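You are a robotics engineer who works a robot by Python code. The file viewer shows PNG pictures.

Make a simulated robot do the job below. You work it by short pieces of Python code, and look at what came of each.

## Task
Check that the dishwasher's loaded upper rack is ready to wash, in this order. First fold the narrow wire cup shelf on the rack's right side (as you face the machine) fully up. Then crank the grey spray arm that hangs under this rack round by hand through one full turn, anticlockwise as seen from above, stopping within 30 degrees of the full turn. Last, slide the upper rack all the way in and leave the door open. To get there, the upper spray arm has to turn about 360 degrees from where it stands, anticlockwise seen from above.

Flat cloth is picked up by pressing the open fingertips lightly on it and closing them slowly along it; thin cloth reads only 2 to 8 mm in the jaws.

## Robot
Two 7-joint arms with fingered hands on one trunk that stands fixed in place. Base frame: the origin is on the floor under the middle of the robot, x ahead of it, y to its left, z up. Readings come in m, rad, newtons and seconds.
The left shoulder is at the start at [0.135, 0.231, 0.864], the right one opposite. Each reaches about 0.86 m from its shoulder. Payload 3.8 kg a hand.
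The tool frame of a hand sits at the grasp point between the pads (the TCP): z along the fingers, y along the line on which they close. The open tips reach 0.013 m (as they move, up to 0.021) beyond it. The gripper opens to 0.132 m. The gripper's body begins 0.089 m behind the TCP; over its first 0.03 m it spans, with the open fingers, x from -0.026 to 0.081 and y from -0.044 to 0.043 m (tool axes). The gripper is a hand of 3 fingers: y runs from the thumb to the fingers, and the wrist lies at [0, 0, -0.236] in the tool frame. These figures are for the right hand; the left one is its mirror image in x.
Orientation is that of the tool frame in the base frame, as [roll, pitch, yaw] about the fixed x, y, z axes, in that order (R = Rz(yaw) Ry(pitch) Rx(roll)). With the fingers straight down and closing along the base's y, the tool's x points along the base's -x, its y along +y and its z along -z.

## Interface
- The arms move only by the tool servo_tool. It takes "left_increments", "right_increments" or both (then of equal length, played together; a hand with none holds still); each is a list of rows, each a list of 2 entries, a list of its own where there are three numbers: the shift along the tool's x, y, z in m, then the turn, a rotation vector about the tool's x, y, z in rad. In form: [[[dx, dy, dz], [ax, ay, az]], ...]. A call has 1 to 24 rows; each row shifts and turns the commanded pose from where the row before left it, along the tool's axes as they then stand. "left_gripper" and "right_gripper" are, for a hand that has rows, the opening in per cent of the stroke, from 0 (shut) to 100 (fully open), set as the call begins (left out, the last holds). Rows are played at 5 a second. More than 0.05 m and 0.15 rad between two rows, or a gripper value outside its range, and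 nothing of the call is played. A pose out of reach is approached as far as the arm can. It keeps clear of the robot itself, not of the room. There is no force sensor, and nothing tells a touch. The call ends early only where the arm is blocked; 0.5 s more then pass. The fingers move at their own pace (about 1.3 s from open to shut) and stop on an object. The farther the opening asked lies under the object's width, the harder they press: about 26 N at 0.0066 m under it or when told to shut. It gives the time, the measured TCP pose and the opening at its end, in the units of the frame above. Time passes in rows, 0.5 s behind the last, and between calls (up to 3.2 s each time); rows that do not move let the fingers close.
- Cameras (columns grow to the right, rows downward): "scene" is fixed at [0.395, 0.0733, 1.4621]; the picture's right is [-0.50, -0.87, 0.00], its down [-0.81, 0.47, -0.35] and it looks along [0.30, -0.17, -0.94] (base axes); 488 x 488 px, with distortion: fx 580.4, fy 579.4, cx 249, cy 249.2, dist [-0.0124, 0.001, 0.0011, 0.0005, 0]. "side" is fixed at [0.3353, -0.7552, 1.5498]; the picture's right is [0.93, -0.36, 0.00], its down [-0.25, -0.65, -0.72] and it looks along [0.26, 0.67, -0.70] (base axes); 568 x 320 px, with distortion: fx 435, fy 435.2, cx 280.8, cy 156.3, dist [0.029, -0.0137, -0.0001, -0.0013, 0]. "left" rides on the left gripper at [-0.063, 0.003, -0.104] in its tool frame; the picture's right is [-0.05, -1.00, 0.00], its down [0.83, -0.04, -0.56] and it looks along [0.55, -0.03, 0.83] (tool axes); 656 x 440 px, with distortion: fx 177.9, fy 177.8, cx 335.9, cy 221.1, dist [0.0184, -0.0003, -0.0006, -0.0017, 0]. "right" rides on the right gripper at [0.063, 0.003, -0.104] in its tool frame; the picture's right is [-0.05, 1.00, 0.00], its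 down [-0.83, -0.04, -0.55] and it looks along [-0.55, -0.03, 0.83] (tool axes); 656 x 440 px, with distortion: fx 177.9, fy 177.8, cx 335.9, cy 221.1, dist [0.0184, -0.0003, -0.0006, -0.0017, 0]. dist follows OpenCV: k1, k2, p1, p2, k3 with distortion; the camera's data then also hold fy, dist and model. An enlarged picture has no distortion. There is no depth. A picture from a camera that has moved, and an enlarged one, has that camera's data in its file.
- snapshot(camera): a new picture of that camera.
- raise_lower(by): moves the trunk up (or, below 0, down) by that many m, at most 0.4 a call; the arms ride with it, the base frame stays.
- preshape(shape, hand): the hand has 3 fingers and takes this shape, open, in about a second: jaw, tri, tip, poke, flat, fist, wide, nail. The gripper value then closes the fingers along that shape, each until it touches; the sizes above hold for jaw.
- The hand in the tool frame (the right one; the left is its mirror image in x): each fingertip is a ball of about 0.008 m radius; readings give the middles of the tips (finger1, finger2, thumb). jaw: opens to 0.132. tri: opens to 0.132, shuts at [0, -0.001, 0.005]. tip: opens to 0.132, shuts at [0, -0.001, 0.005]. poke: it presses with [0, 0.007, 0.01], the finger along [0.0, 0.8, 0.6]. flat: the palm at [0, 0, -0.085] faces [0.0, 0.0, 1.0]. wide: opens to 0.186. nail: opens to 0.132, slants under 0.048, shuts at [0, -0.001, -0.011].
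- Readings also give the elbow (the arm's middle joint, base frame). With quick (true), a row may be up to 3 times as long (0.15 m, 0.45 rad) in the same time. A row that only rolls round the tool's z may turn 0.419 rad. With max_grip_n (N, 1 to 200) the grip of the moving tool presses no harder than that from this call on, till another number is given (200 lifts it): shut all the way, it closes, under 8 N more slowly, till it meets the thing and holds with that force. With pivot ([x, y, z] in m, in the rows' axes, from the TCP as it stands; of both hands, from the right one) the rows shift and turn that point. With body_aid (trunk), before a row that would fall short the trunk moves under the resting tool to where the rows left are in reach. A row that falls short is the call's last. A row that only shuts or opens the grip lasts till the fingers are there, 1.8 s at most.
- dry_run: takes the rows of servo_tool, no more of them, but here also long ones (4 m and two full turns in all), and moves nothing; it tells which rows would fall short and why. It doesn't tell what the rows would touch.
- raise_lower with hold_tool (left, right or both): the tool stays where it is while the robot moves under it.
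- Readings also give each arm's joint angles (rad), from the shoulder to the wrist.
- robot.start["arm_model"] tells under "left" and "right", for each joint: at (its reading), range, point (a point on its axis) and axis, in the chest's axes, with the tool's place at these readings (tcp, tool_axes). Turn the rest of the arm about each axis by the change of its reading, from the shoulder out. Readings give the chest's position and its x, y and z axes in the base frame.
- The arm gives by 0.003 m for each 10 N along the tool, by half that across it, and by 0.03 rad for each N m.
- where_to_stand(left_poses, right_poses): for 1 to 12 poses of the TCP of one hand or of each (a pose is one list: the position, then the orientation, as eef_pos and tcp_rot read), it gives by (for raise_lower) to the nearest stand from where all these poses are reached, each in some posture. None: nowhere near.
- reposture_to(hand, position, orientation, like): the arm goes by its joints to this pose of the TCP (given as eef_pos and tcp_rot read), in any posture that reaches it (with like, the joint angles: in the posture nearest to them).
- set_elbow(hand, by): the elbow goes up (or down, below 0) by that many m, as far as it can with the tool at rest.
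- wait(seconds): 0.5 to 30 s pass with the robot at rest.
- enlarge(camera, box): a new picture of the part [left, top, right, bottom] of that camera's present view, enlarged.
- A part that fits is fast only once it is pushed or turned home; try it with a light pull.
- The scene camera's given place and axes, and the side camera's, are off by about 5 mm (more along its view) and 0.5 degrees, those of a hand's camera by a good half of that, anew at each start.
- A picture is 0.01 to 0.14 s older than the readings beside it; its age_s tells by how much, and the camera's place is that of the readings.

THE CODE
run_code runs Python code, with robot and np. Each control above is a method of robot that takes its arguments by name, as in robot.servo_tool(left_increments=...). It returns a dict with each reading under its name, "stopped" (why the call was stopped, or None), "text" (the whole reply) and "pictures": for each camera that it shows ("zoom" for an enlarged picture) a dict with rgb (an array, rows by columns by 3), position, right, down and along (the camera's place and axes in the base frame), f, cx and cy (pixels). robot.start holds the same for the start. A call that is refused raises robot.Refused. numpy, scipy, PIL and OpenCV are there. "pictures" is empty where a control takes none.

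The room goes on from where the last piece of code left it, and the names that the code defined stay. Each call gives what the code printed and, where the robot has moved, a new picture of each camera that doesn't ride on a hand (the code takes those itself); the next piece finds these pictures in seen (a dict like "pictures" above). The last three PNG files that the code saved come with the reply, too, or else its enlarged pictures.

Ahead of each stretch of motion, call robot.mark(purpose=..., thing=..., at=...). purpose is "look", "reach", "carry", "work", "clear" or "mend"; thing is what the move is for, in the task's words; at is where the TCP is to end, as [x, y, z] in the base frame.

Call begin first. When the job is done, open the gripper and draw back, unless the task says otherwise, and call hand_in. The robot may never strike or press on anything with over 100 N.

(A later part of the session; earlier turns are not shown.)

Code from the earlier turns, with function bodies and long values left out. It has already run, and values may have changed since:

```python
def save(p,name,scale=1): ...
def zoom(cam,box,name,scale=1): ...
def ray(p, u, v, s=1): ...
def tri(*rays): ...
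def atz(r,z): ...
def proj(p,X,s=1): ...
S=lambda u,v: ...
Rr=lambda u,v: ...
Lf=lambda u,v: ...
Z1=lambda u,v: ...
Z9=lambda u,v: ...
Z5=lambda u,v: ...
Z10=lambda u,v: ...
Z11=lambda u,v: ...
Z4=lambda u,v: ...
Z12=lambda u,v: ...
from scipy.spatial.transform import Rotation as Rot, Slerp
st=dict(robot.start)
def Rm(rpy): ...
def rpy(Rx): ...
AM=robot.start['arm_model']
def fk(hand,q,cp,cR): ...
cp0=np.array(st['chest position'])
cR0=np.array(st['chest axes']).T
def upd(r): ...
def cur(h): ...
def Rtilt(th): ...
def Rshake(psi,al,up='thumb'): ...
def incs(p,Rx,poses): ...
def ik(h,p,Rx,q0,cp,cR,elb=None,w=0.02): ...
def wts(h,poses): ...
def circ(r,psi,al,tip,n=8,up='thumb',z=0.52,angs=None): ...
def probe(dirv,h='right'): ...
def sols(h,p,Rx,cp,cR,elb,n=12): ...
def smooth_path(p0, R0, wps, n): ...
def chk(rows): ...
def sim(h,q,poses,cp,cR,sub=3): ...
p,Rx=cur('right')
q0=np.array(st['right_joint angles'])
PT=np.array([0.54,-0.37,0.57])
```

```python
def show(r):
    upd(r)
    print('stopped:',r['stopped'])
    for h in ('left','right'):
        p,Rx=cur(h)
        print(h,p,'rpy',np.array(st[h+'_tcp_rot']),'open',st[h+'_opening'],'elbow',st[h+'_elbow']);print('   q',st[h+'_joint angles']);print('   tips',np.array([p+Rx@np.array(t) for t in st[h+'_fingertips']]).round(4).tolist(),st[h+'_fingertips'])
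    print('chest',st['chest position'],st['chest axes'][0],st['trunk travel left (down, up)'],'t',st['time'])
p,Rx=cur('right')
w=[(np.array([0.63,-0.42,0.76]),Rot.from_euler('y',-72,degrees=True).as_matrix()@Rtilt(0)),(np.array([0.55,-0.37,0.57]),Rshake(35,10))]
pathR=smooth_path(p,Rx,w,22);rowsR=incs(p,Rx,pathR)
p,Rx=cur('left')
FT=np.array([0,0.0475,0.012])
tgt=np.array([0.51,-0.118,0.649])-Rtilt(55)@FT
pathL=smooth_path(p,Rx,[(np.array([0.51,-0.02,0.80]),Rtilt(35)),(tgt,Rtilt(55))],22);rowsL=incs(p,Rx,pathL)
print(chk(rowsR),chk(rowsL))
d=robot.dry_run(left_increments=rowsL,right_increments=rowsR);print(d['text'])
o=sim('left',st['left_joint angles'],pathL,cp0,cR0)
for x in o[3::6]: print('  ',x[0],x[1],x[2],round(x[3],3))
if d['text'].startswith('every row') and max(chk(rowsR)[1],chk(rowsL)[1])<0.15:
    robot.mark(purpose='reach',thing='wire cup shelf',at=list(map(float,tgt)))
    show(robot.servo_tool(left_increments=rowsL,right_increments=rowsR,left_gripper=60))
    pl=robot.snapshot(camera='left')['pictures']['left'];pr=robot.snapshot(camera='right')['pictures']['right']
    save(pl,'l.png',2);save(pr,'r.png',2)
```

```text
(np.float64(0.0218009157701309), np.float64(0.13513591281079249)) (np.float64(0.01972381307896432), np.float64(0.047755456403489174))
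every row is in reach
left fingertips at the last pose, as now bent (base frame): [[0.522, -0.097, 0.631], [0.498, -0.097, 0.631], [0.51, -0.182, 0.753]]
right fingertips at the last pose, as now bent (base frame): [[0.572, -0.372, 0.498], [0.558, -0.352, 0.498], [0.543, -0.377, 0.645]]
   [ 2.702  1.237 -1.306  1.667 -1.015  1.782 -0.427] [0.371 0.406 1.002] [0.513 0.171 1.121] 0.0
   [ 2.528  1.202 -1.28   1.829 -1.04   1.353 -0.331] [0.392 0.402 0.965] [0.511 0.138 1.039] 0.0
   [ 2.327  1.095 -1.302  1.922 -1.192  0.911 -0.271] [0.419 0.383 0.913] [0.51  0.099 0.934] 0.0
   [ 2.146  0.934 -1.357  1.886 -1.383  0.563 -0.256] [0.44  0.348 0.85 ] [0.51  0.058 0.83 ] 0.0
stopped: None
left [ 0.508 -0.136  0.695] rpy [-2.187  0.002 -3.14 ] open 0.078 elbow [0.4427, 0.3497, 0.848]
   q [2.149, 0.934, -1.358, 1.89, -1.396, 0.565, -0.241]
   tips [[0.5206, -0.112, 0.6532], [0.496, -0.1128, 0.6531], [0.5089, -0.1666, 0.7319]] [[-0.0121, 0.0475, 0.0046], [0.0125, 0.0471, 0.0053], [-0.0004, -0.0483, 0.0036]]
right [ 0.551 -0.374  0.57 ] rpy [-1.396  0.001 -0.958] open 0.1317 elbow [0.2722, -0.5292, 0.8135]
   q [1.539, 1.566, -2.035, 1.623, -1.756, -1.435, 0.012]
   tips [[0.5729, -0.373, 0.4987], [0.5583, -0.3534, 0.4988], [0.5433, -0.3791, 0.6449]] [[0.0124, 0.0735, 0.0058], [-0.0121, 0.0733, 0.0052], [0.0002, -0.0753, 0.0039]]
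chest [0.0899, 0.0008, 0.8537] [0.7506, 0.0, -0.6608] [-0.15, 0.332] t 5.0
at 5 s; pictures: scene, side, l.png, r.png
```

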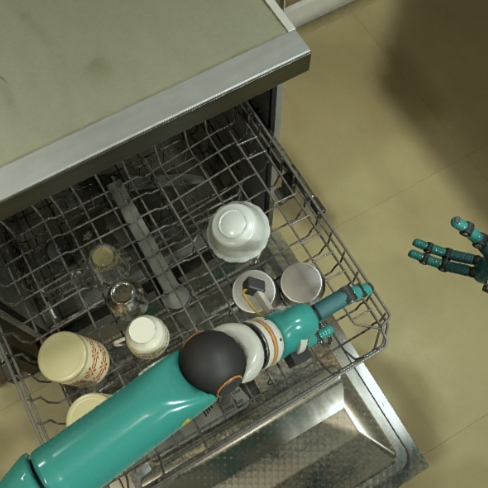

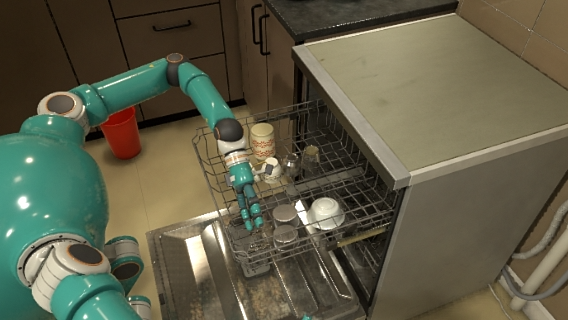

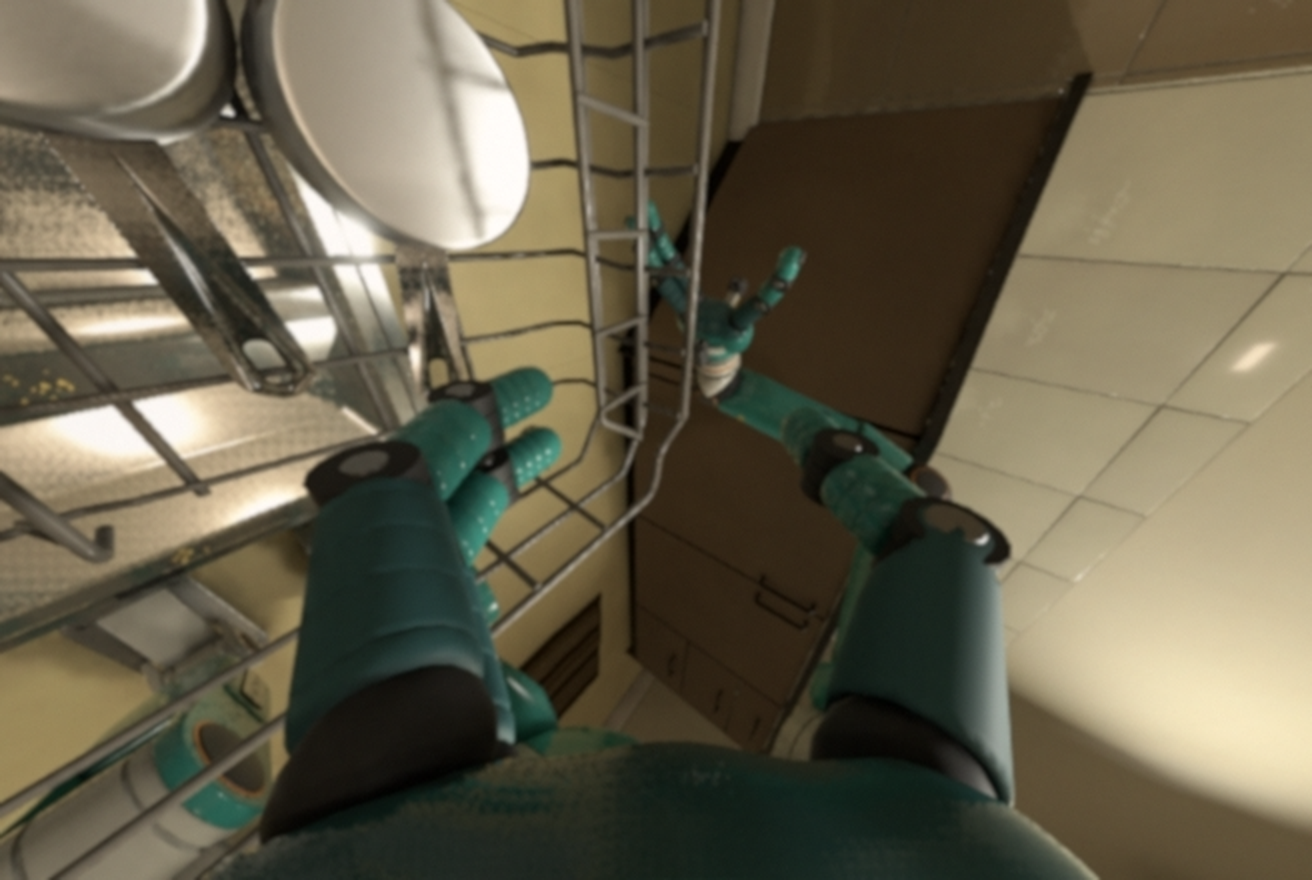

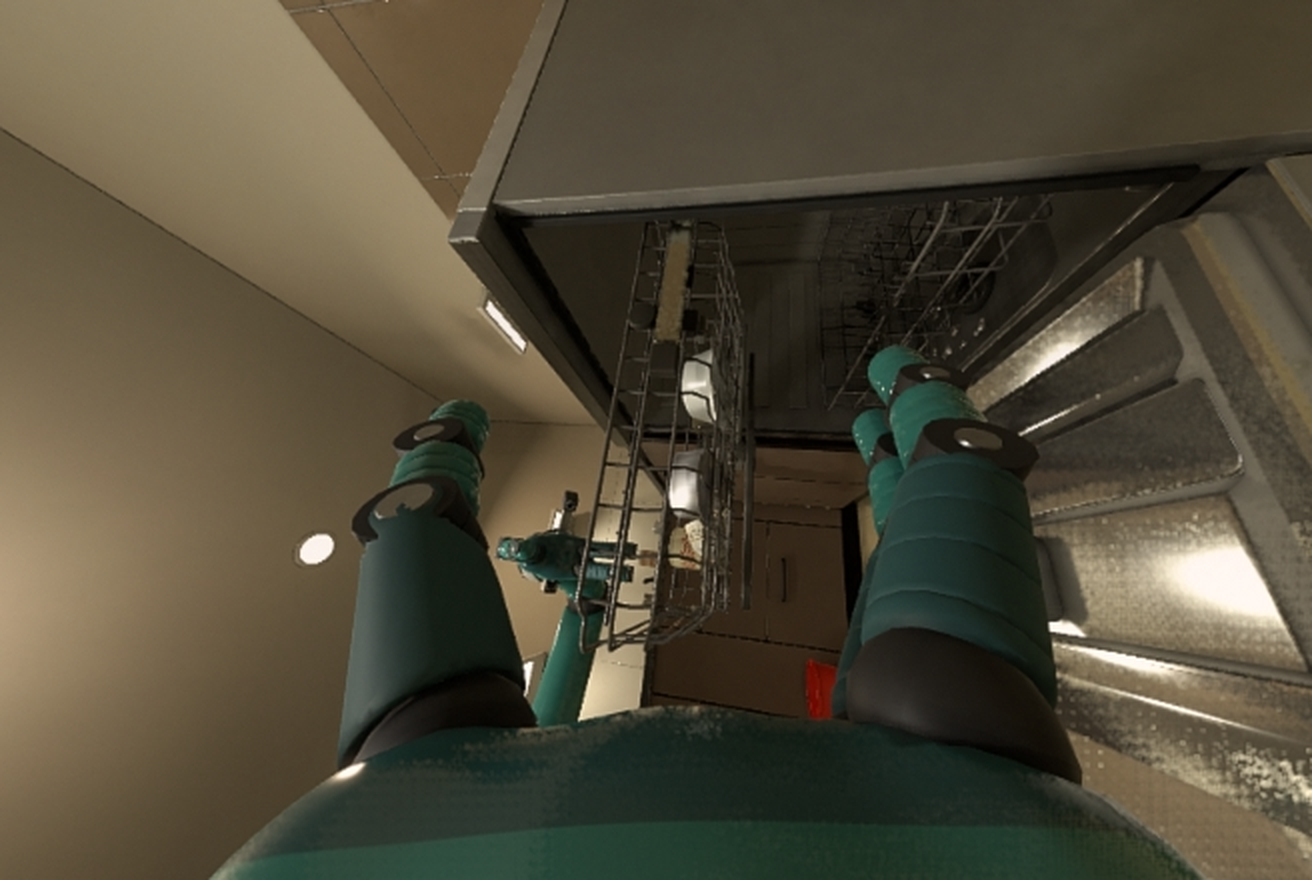

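```python
za=zoom('right',[270,230,390,335],'z1.png',2)
zb=zoom('right',[330,160,410,240],'z2.png',2)
zc=zoom('left',[210,90,370,250],'z3.png',2)
print(pr['position'],pl['position'])
```

```text
[ 0.504 -0.482  0.548] [ 0.57  -0.05   0.751]
at 5 s; pictures: z1.png, z2.png, z3.png
```

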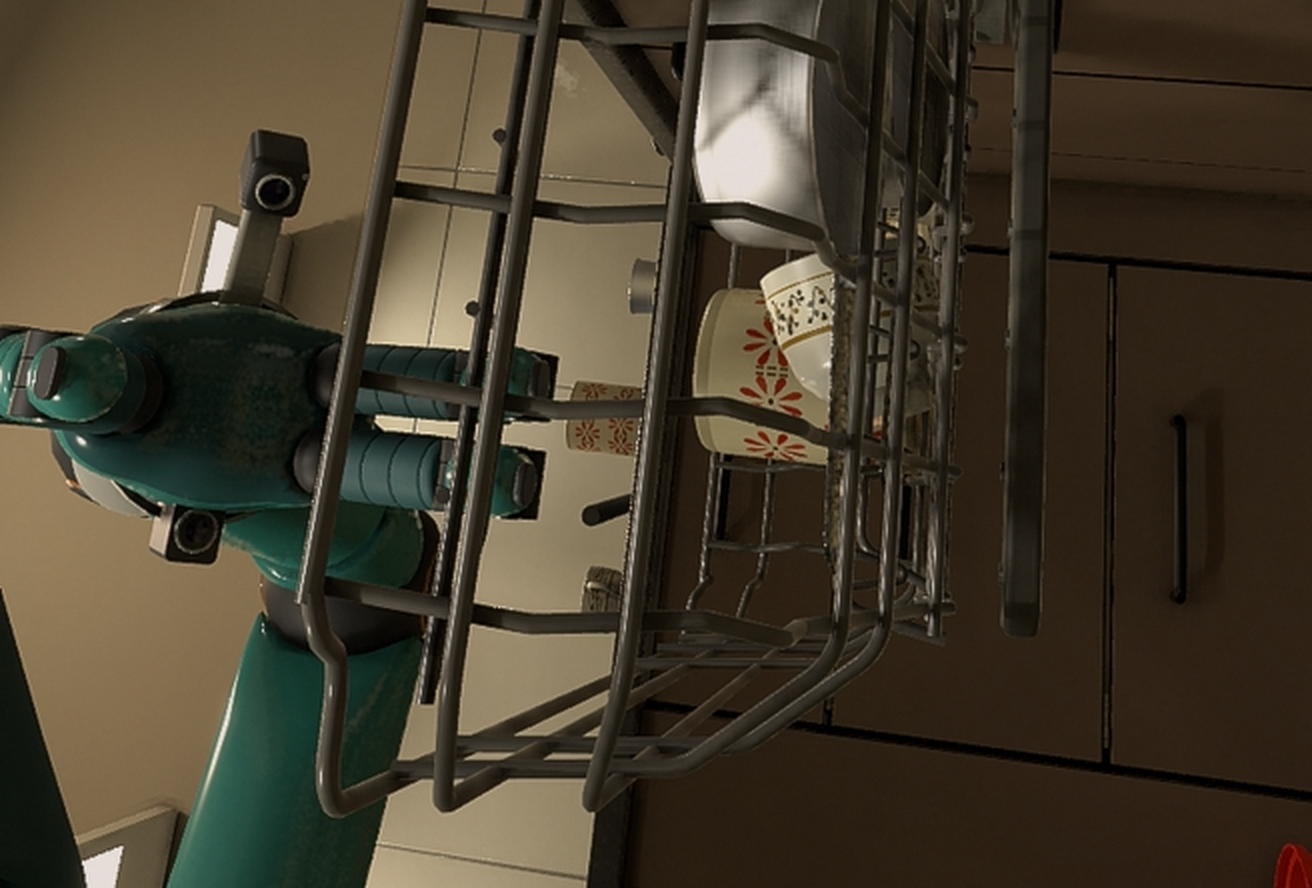

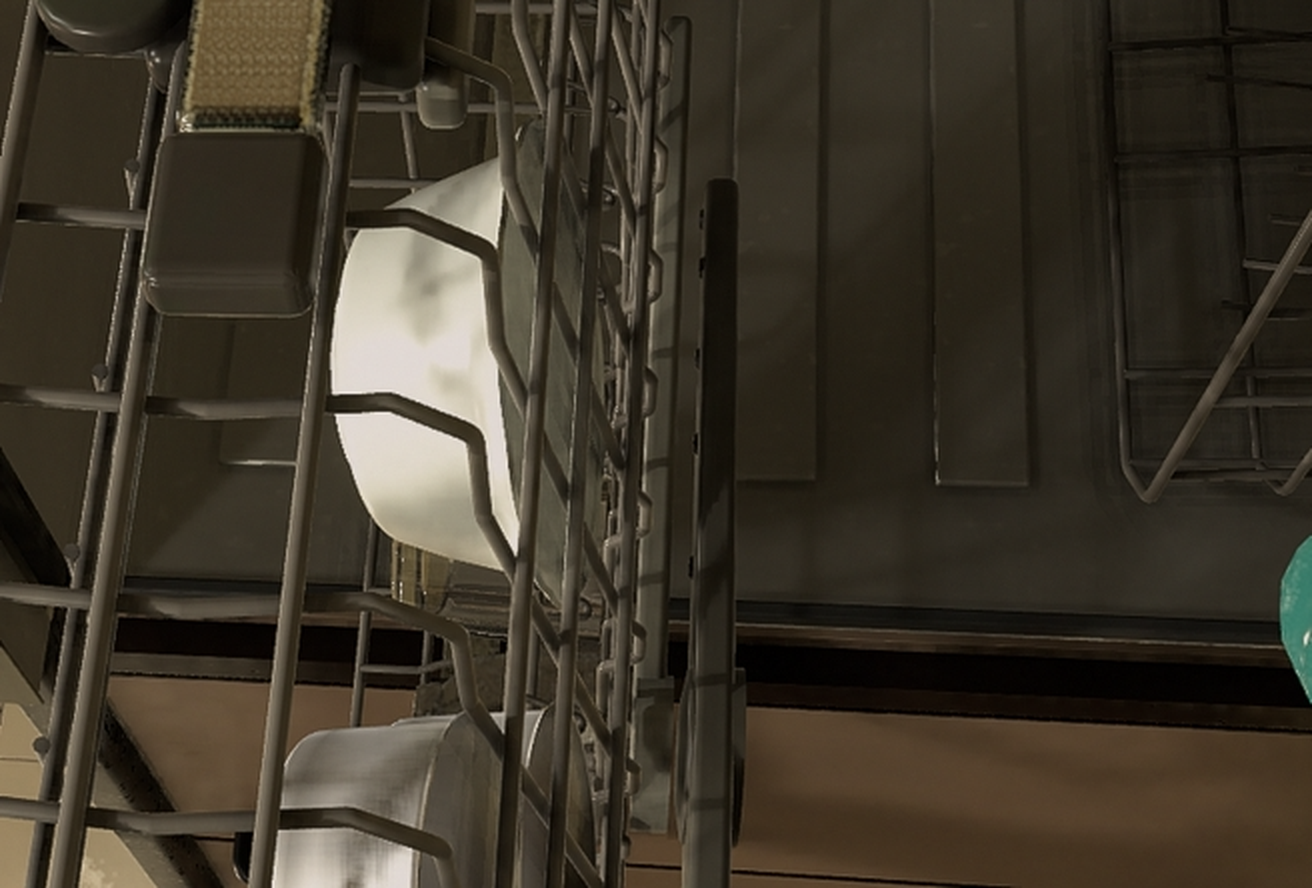

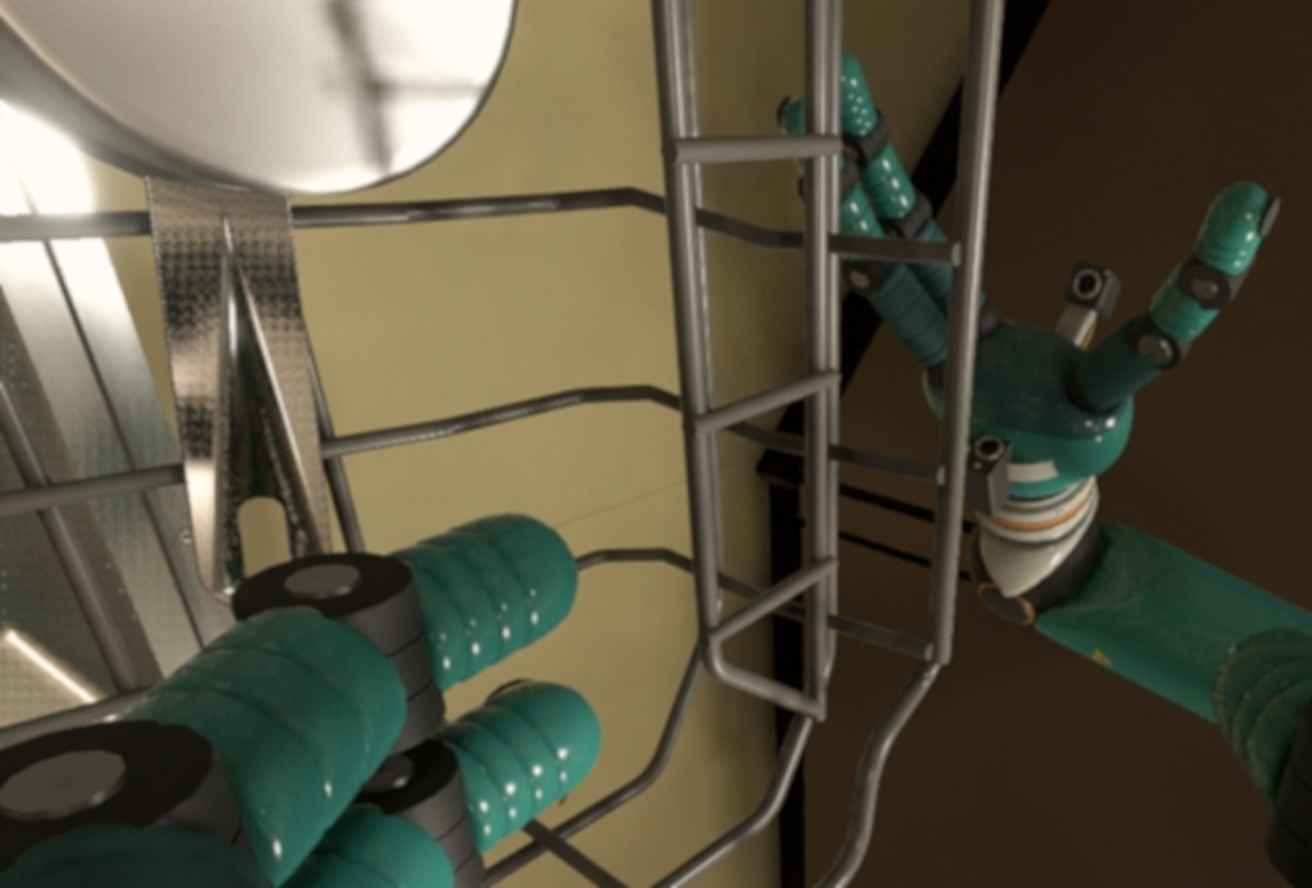

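```python
ZA=lambda u,v:ray(za,u,v,2);ZB=lambda u,v:ray(zb,u,v,2);ZC=lambda u,v:ray(zc,u,v,2)
np.set_printoptions(precision=4)
print('r3 out',tri(ZA(499,135),ZC(840,145),S(438,230)),tri(ZA(499,135),ZC(840,145)))
print('r2 out',tri(ZA(473,308),ZC(838,378),S(496,317),Rr(378,855)),tri(ZA(473,308),ZC(838,378)))
print('r3 in',tri(ZC(675,152),S(341,281)))
print('r2 in',tri(ZC(697,425),S(400,369),Rr(635,848)),tri(ZC(697,425),Rr(635,848)))
print('r1 in',tri(ZC(708,640),S(459,461),Rr(675,613)),tri(ZC(708,640),Rr(675,613)))
print('tip',tri(ZA(425,703),ZC(818,718),Rr(436,352)))
print('finger tips predicted in za',proj(za,[[0.5206, -0.112, 0.6532], [0.496, -0.1128, 0.6531],[0.5089, -0.1666, 0.7319]],2))
print('in zc',proj(zc,[[0.5206, -0.112, 0.6532], [0.496, -0.1128, 0.6531]],2))
print('left cam in za',proj(za,[pl['position']],2))
def aty(r,y): o,d=r;return o+d*(y-o[1])/d[1]
print('arm tip top/bot',aty(ZA(1002,630),0.016),aty(ZA(1037,630),0.016))
print('arm mid top/bot',aty(ZA(1012,180),0.03),aty(ZA(1049,180),0.015))
print('rear tip top/bot',aty(ZB(707,182),0.08),aty(ZB(737,182),0.08))
print('hub bottom',aty(ZB(746,760),0.05),'hub ends',aty(ZB(740,670),0.05),aty(ZB(735,846),0.05))
print('tube bottom',aty(ZB(676,400),0.04),aty(ZB(668,670),0.04),aty(ZB(690,25),0.04),'hub top bot',aty(ZB(672,760),0.04))
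print('rack floor low',aty(ZA(962,345),0.03),aty(ZA(943,560),-0.037))
```

```text
r3 out (array([ 0.5607, -0.1886,  0.6394]), array([0.0053, 0.0019, 0.0049])) (array([ 0.5618, -0.1964,  0.6365]), array([0.0028, 0.0028]))
r2 out (array([ 0.5268, -0.1873,  0.6406]), array([0.005 , 0.0023, 0.0049, 0.0015])) (array([ 0.5288, -0.1862,  0.6419]), array([0.0035, 0.0035]))
r3 in (array([ 0.5581, -0.1484,  0.6462]), array([0.0022, 0.0022]))
r2 in (array([ 0.5252, -0.1495,  0.6461]), array([0.0012, 0.0034, 0.0022])) (array([ 0.5267, -0.1501,  0.647 ]), array([0.0004, 0.0004]))
r1 in (array([ 0.4907, -0.1494,  0.6457]), array([0.0009, 0.0032, 0.0025])) (array([ 0.4923, -0.1498,  0.6468]), array([0.0008, 0.0008]))
tip (array([ 0.459 , -0.1849,  0.6393]), array([0.0031, 0.0029, 0.0015]))
finger tips predicted in za [[500.9552 389.6348]
 [484.0461 498.0454]
 [ 71.6416 388.0776]]
in zc [[502.6348 555.6569]
 [539.8714 728.5809]]
left cam in za [[268.5849 199.8523]]
arm tip top/bot [0.4746 0.016  0.5276] [0.4758 0.016  0.5175]
arm mid top/bot [0.6113 0.03   0.5293] [0.6091 0.015  0.5182]
rear tip top/bot [0.898  0.08   0.5289] [0.8981 0.08   0.5192]
hub bottom [0.6872 0.05   0.5129] hub ends [0.7139 0.05   0.5153] [0.6622 0.05   0.5152]
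tube bottom [0.7941 0.04   0.5366] [0.7089 0.04   0.5354] [0.9289 0.04   0.5375] hub top bot [0.6825 0.04   0.5333]
rack floor low [0.5562 0.03   0.5431] [ 0.4929 -0.037   0.5459]
at 5 s; pictures: none, as the robot has not moved
```

```python
FT=np.array([0.0002,0.0473,0.005]);H=np.array([-0.185,0.638]);XS=0.5085
def Fpose(y,z,th): 
    Rx=Rtilt(th);return np.array([XS,y,z])-Rx@FT,Rx
def shelfF(phi,rho=0.029,off=0.0095):
    a=np.radians(phi);return H+rho*np.array([np.cos(a),np.sin(a)])+off*np.array([np.sin(a),-np.cos(a)])
th_of=lambda phi: np.interp(phi,[10,90],[55,18])
ins=[Fpose(*f,55) for f in [(-0.116,0.645),(-0.123,0.635),(-0.133,0.629),(-0.144,0.628),(-0.153,0.628),(-0.156,0.630)]]
arc=[Fpose(*shelfF(ph),th_of(ph)) for ph in (10,18,27,36,45,54,62,68,72)]
print([shelfF(ph) for ph in (10,45,72,90)])
p,Rx=cur('left')
rows=incs(p,Rx,ins+arc);print(chk(rows),robot.dry_run(left_increments=rows)['text'])
robot.mark(purpose='work',thing='wire cup shelf',at=list(map(float,arc[-1][0])))
show(robot.servo_tool(left_increments=rows))
za=zoom('right',[270,230,390,335],'z1.png',2)
zc=zoom('left',[210,90,370,250],'z3.png',2)
```

```text
[array([-0.1548,  0.6337]), array([-0.1578,  0.6518]), array([-0.167 ,  0.6626]), array([-0.1755,  0.667 ])]
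(np.float64(0.012206555615733698), np.float64(0.07264933011426405)) every row is in reach
left fingertips at the last pose, as now bent (base frame): [[0.522, -0.167, 0.662], [0.498, -0.167, 0.662], [0.51, -0.252, 0.706]]
stopped: None
left [ 0.5104 -0.2065  0.6888] rpy [-2.676 -0.003  3.14 ] open 0.0802 elbow [0.4559, 0.1944, 0.9137]
   q [2.464, 0.506, -1.477, 1.461, -1.318, 1.03, -0.115]
   tips [[0.5213, -0.1656, 0.6624], [0.4978, -0.1661, 0.6631], [0.5108, -0.2513, 0.7073]] [[-0.0109, 0.0484, 0.0052], [0.0126, 0.0476, 0.0049], [-0.0004, -0.0483, 0.0036]]
right [ 0.5506 -0.3736  0.5702] rpy [-1.396  0.003 -0.959] open 0.1317 elbow [0.2722, -0.5292, 0.8135]
   q [1.538, 1.564, -2.035, 1.623, -1.756, -1.435, 0.014]
   tips [[0.5727, -0.373, 0.4988], [0.5582, -0.3533, 0.499], [0.5433, -0.3793, 0.645]] [[0.0124, 0.0735, 0.0058], [-0.0121, 0.0733, 0.0052], [0.0002, -0.0753, 0.0039]]
chest [0.0898, 0.0009, 0.8538] [0.7507, -0.0001, -0.6606] [-0.15, 0.332] t 8.5
at 8 s; pictures: scene, side, z1.png, z3.png
```

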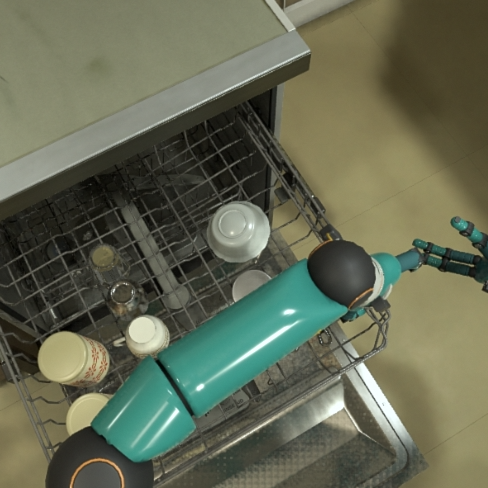

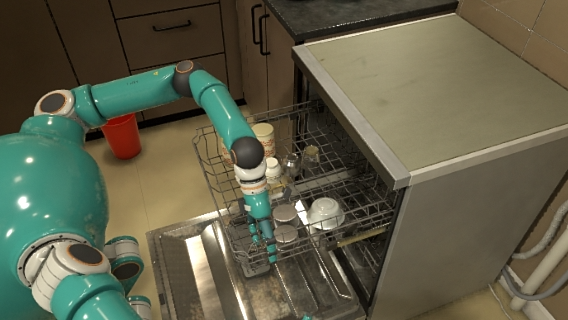

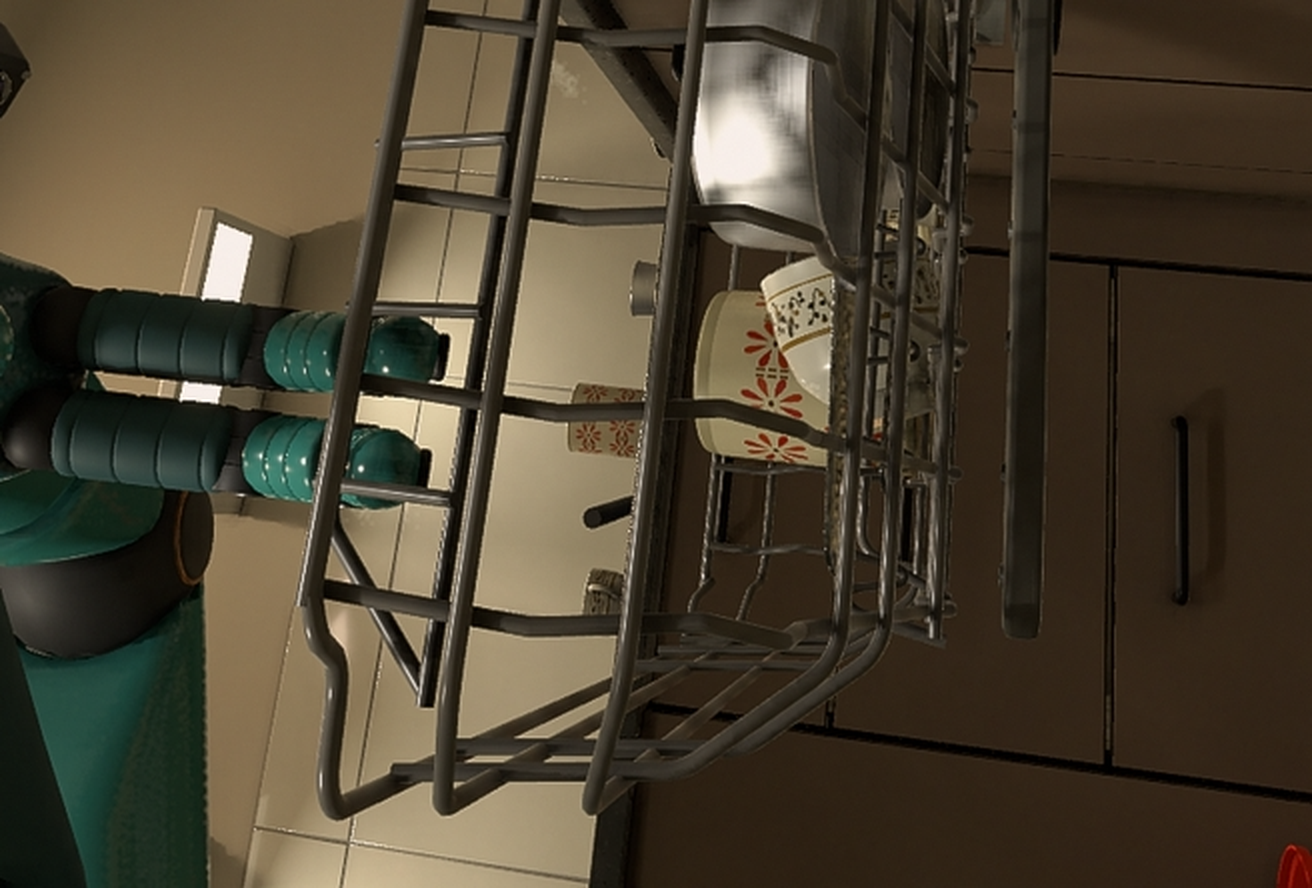

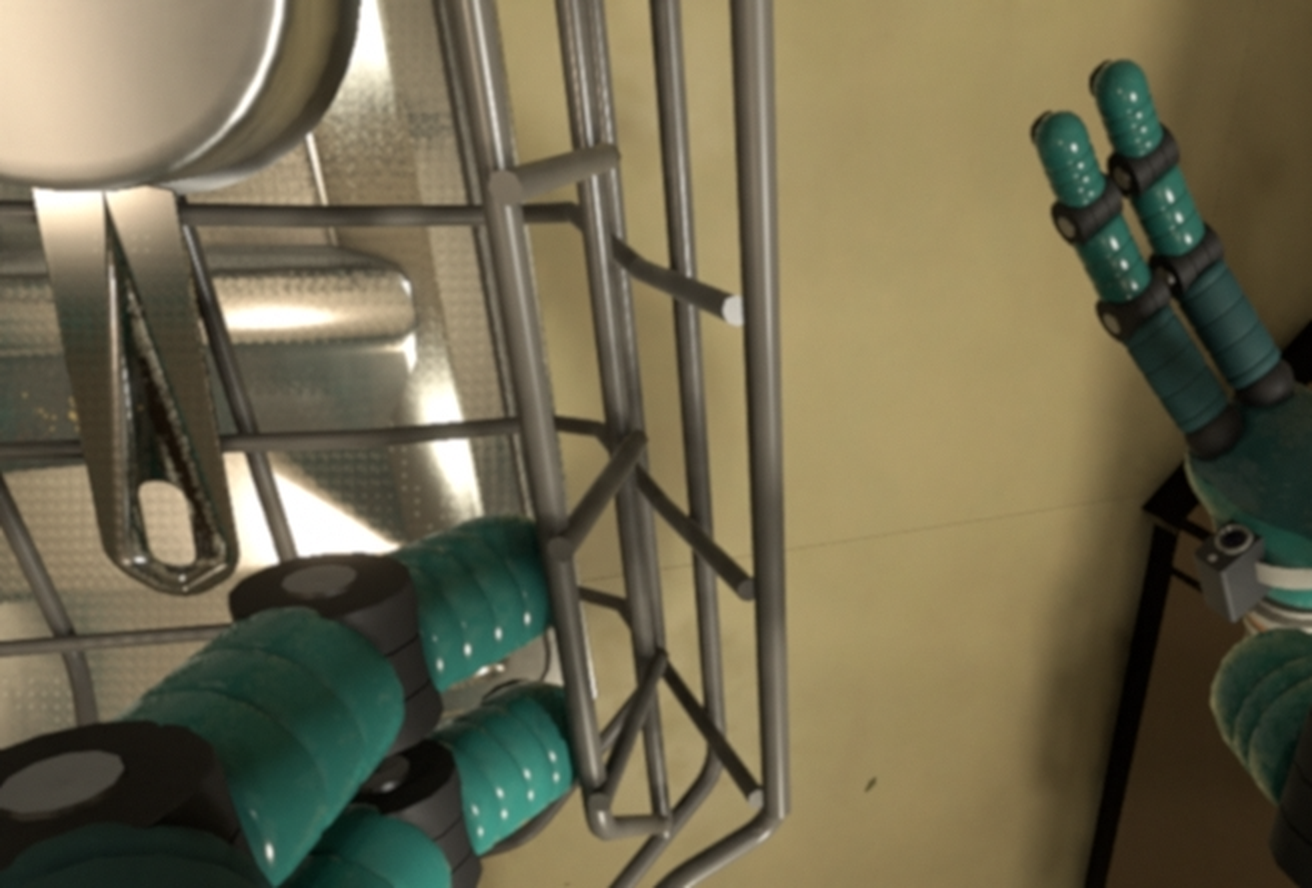

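```python
def atx(r,x): o,d=r;return o+d*(x-o[0])/d[0]
ZC=lambda u,v:ray(zc,u,v,2);ZA=lambda u,v:ray(za,u,v,2)
a=tri(ZC(503,187),ZA(376,146));b=tri(ZC(616,155),ZA(507,139));print(a,b,np.degrees(np.arctan2(*(a[0]-b[0])[[2,1]])))
a=tri(ZC(560,548),ZA(349,305));b=tri(ZC(643,438),ZA(481,311));print(a,b,np.degrees(np.arctan2(*(a[0]-b[0])[[2,1]])))
print(zc['position'])
```

```text
(array([ 0.5634, -0.1711,  0.6728]), array([0.002, 0.002])) (array([ 0.5632, -0.1893,  0.6381]), array([0.0021, 0.0021])) 62.32318397850506
(array([ 0.5293, -0.1705,  0.6735]), array([0.0025, 0.0025])) (array([ 0.5289, -0.1884,  0.6389]), array([0.0025, 0.0025])) 62.645619480611366
[ 0.5727 -0.1572  0.7795]
at 8 s; pictures: none, as the robot has not moved
```

```python
arc=[Fpose(-0.170,0.6655,23),Fpose(-0.174,0.6675,20),Fpose(-0.177,0.6685,18),Fpose(-0.179,0.669,17)]
p,Rx=cur('left')
rows=incs(p,Rx,arc);print(chk(rows))
robot.mark(purpose='work',thing='wire cup shelf',at=list(map(float,arc[-1][0])))
show(robot.servo_tool(left_increments=rows));print('cmd',arc[-1][0])
za=zoom('right',[270,230,390,335],'z1.png',2)
zc=zoom('left',[210,90,370,250],'z3.png',2)
```

```text
(np.float64(0.005367148569282212), np.float64(0.06425434104247531))
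stopped: None
left [ 0.5079 -0.223   0.686 ] rpy [-2.847  0.001  3.136] open 0.0803 elbow [0.4392, 0.133, 0.924]
   q [2.536, 0.337, -1.504, 1.246, -1.267, 1.208, -0.152]
   tips [[0.5199, -0.1792, 0.6664], [0.4954, -0.1792, 0.6668], [0.508, -0.2703, 0.6966]] [[-0.0117, 0.0477, 0.006], [0.0128, 0.0474, 0.0057], [-0.0004, -0.0483, 0.0036]]
right [ 0.5506 -0.3736  0.5702] rpy [-1.396  0.003 -0.959] open 0.1317 elbow [0.2722, -0.5292, 0.8135]
   q [1.538, 1.564, -2.035, 1.623, -1.756, -1.435, 0.014]
   tips [[0.5727, -0.373, 0.4988], [0.5582, -0.3533, 0.499], [0.5433, -0.3793, 0.645]] [[0.0124, 0.0735, 0.0058], [-0.0121, 0.0733, 0.0052], [0.0002, -0.0753, 0.0039]]
chest [0.0897, 0.0008, 0.8538] [0.7508, 0.0, -0.6606] [-0.15, 0.332] t 9.8
cmd [ 0.5087 -0.2228  0.6876]
at 10 s; pictures: scene, side, z1.png, z3.png
```

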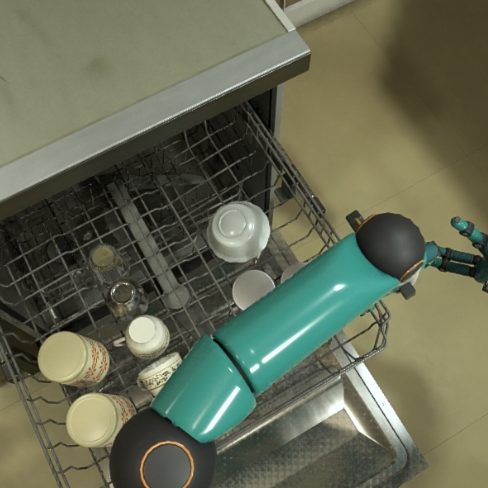

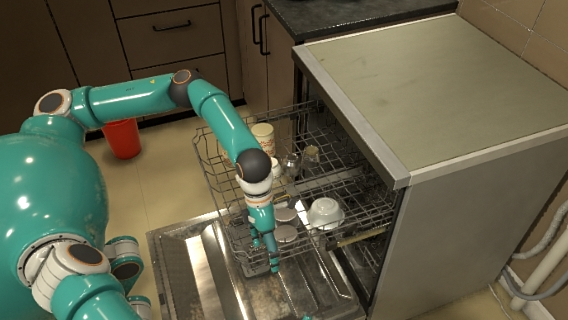

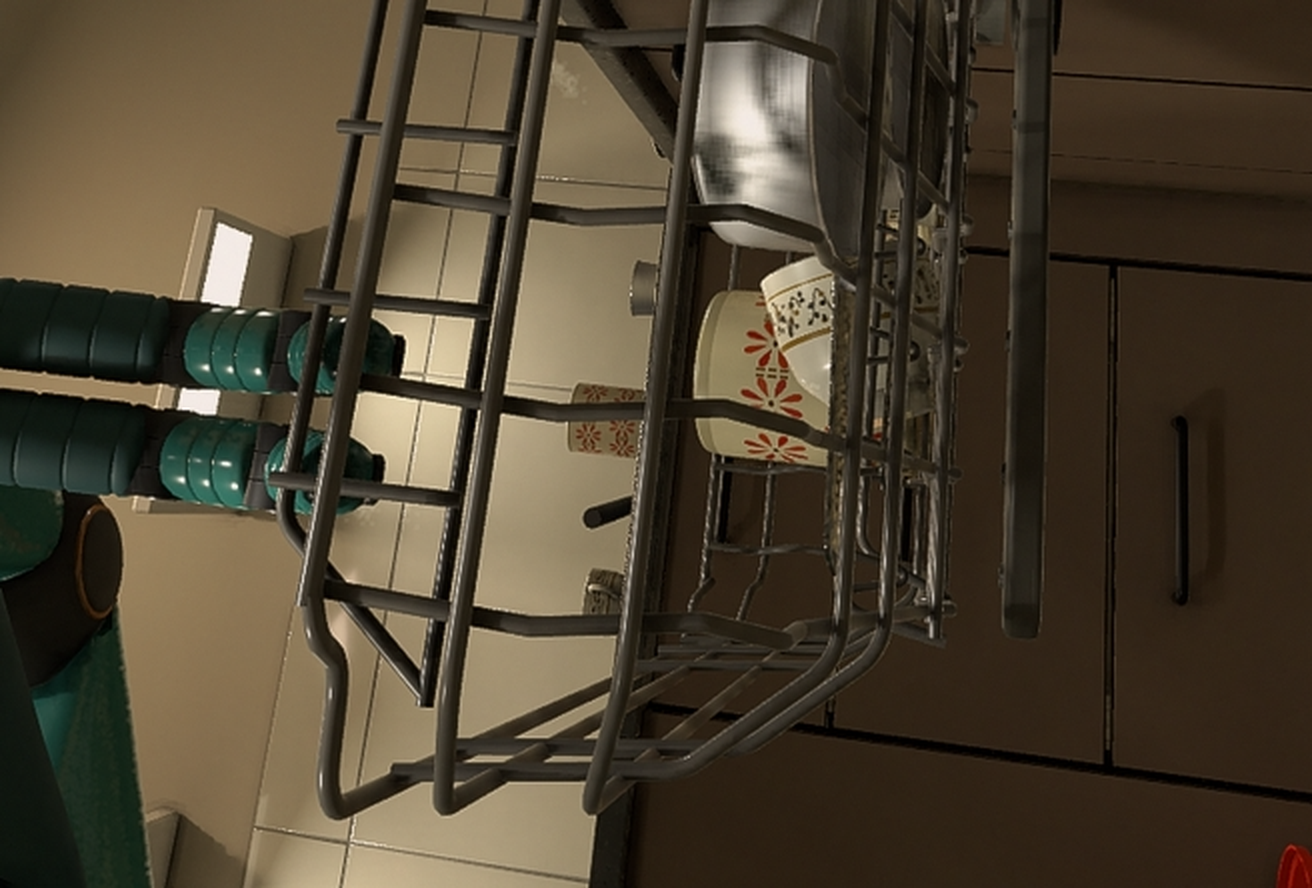

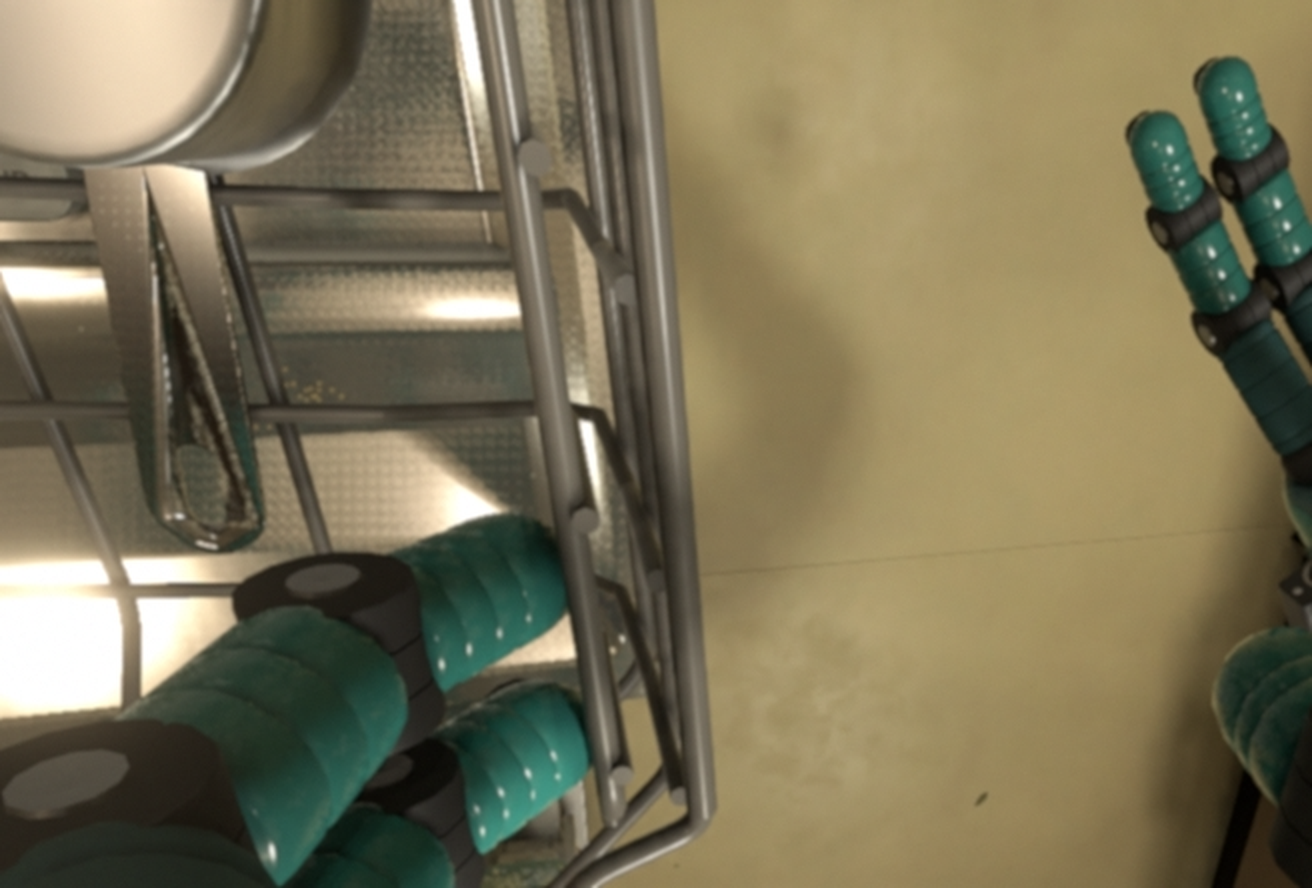

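```python
ZC=lambda u,v:ray(zc,u,v,2);ZA=lambda u,v:ray(za,u,v,2)
print(zc['position'],tri(ZC(535,157),ZA(337,126)),tri(ZC(585,519),ZA(305,295)))
arc=[Fpose(-0.1815,0.669,16.5),Fpose(-0.1835,0.6695,16)]
p,Rx=cur('left')
rows=incs(p,Rx,arc);print(chk(rows))
robot.mark(purpose='work',thing='wire cup shelf',at=list(map(float,arc[-1][0])))
show(robot.servo_tool(left_increments=rows));print('cmd',arc[-1][0])
za=zoom('right',[270,230,390,335],'z1.png',2)
zc=zoom('left',[210,90,370,250],'z3.png',2)
```

```text
[ 0.5699 -0.1904  0.785 ] (array([ 0.5632, -0.1887,  0.675 ]), array([0.0022, 0.0022])) (array([ 0.5289, -0.1881,  0.6758]), array([0.0024, 0.0024]))
(np.float64(0.0028395666311336045), np.float64(0.0087266462599717))
stopped: None
left [ 0.5107 -0.2263  0.6882] rpy [-2.86   0.001 -3.136] open 0.0823 elbow [0.4368, 0.1303, 0.9299]
   q [2.543, 0.314, -1.504, 1.208, -1.26, 1.225, -0.154]
   tips [[0.5229, -0.1794, 0.6691], [0.4988, -0.1798, 0.6701], [0.5114, -0.2737, 0.6982]] [[-0.0124, 0.0503, 0.0053], [0.0117, 0.0498, 0.0044], [-0.0004, -0.0483, 0.0036]]
right [ 0.5506 -0.3735  0.5702] rpy [-1.396  0.003 -0.958] open 0.1317 elbow [0.2722, -0.5292, 0.8135]
   q [1.538, 1.564, -2.035, 1.623, -1.756, -1.435, 0.014]
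   tips [[0.5727, -0.3728, 0.4988], [0.5581, -0.3531, 0.499], [0.5433, -0.3792, 0.645]] [[0.0124, 0.0735, 0.0058], [-0.0121, 0.0733, 0.0052], [0.0002, -0.0753, 0.0039]]
chest [0.0897, 0.0009, 0.8538] [0.7508, -0.0001, -0.6605] [-0.15, 0.332] t 10.8
cmd [ 0.5087 -0.2276  0.6873]
at 11 s; pictures: scene, side, z1.png, z3.png
```

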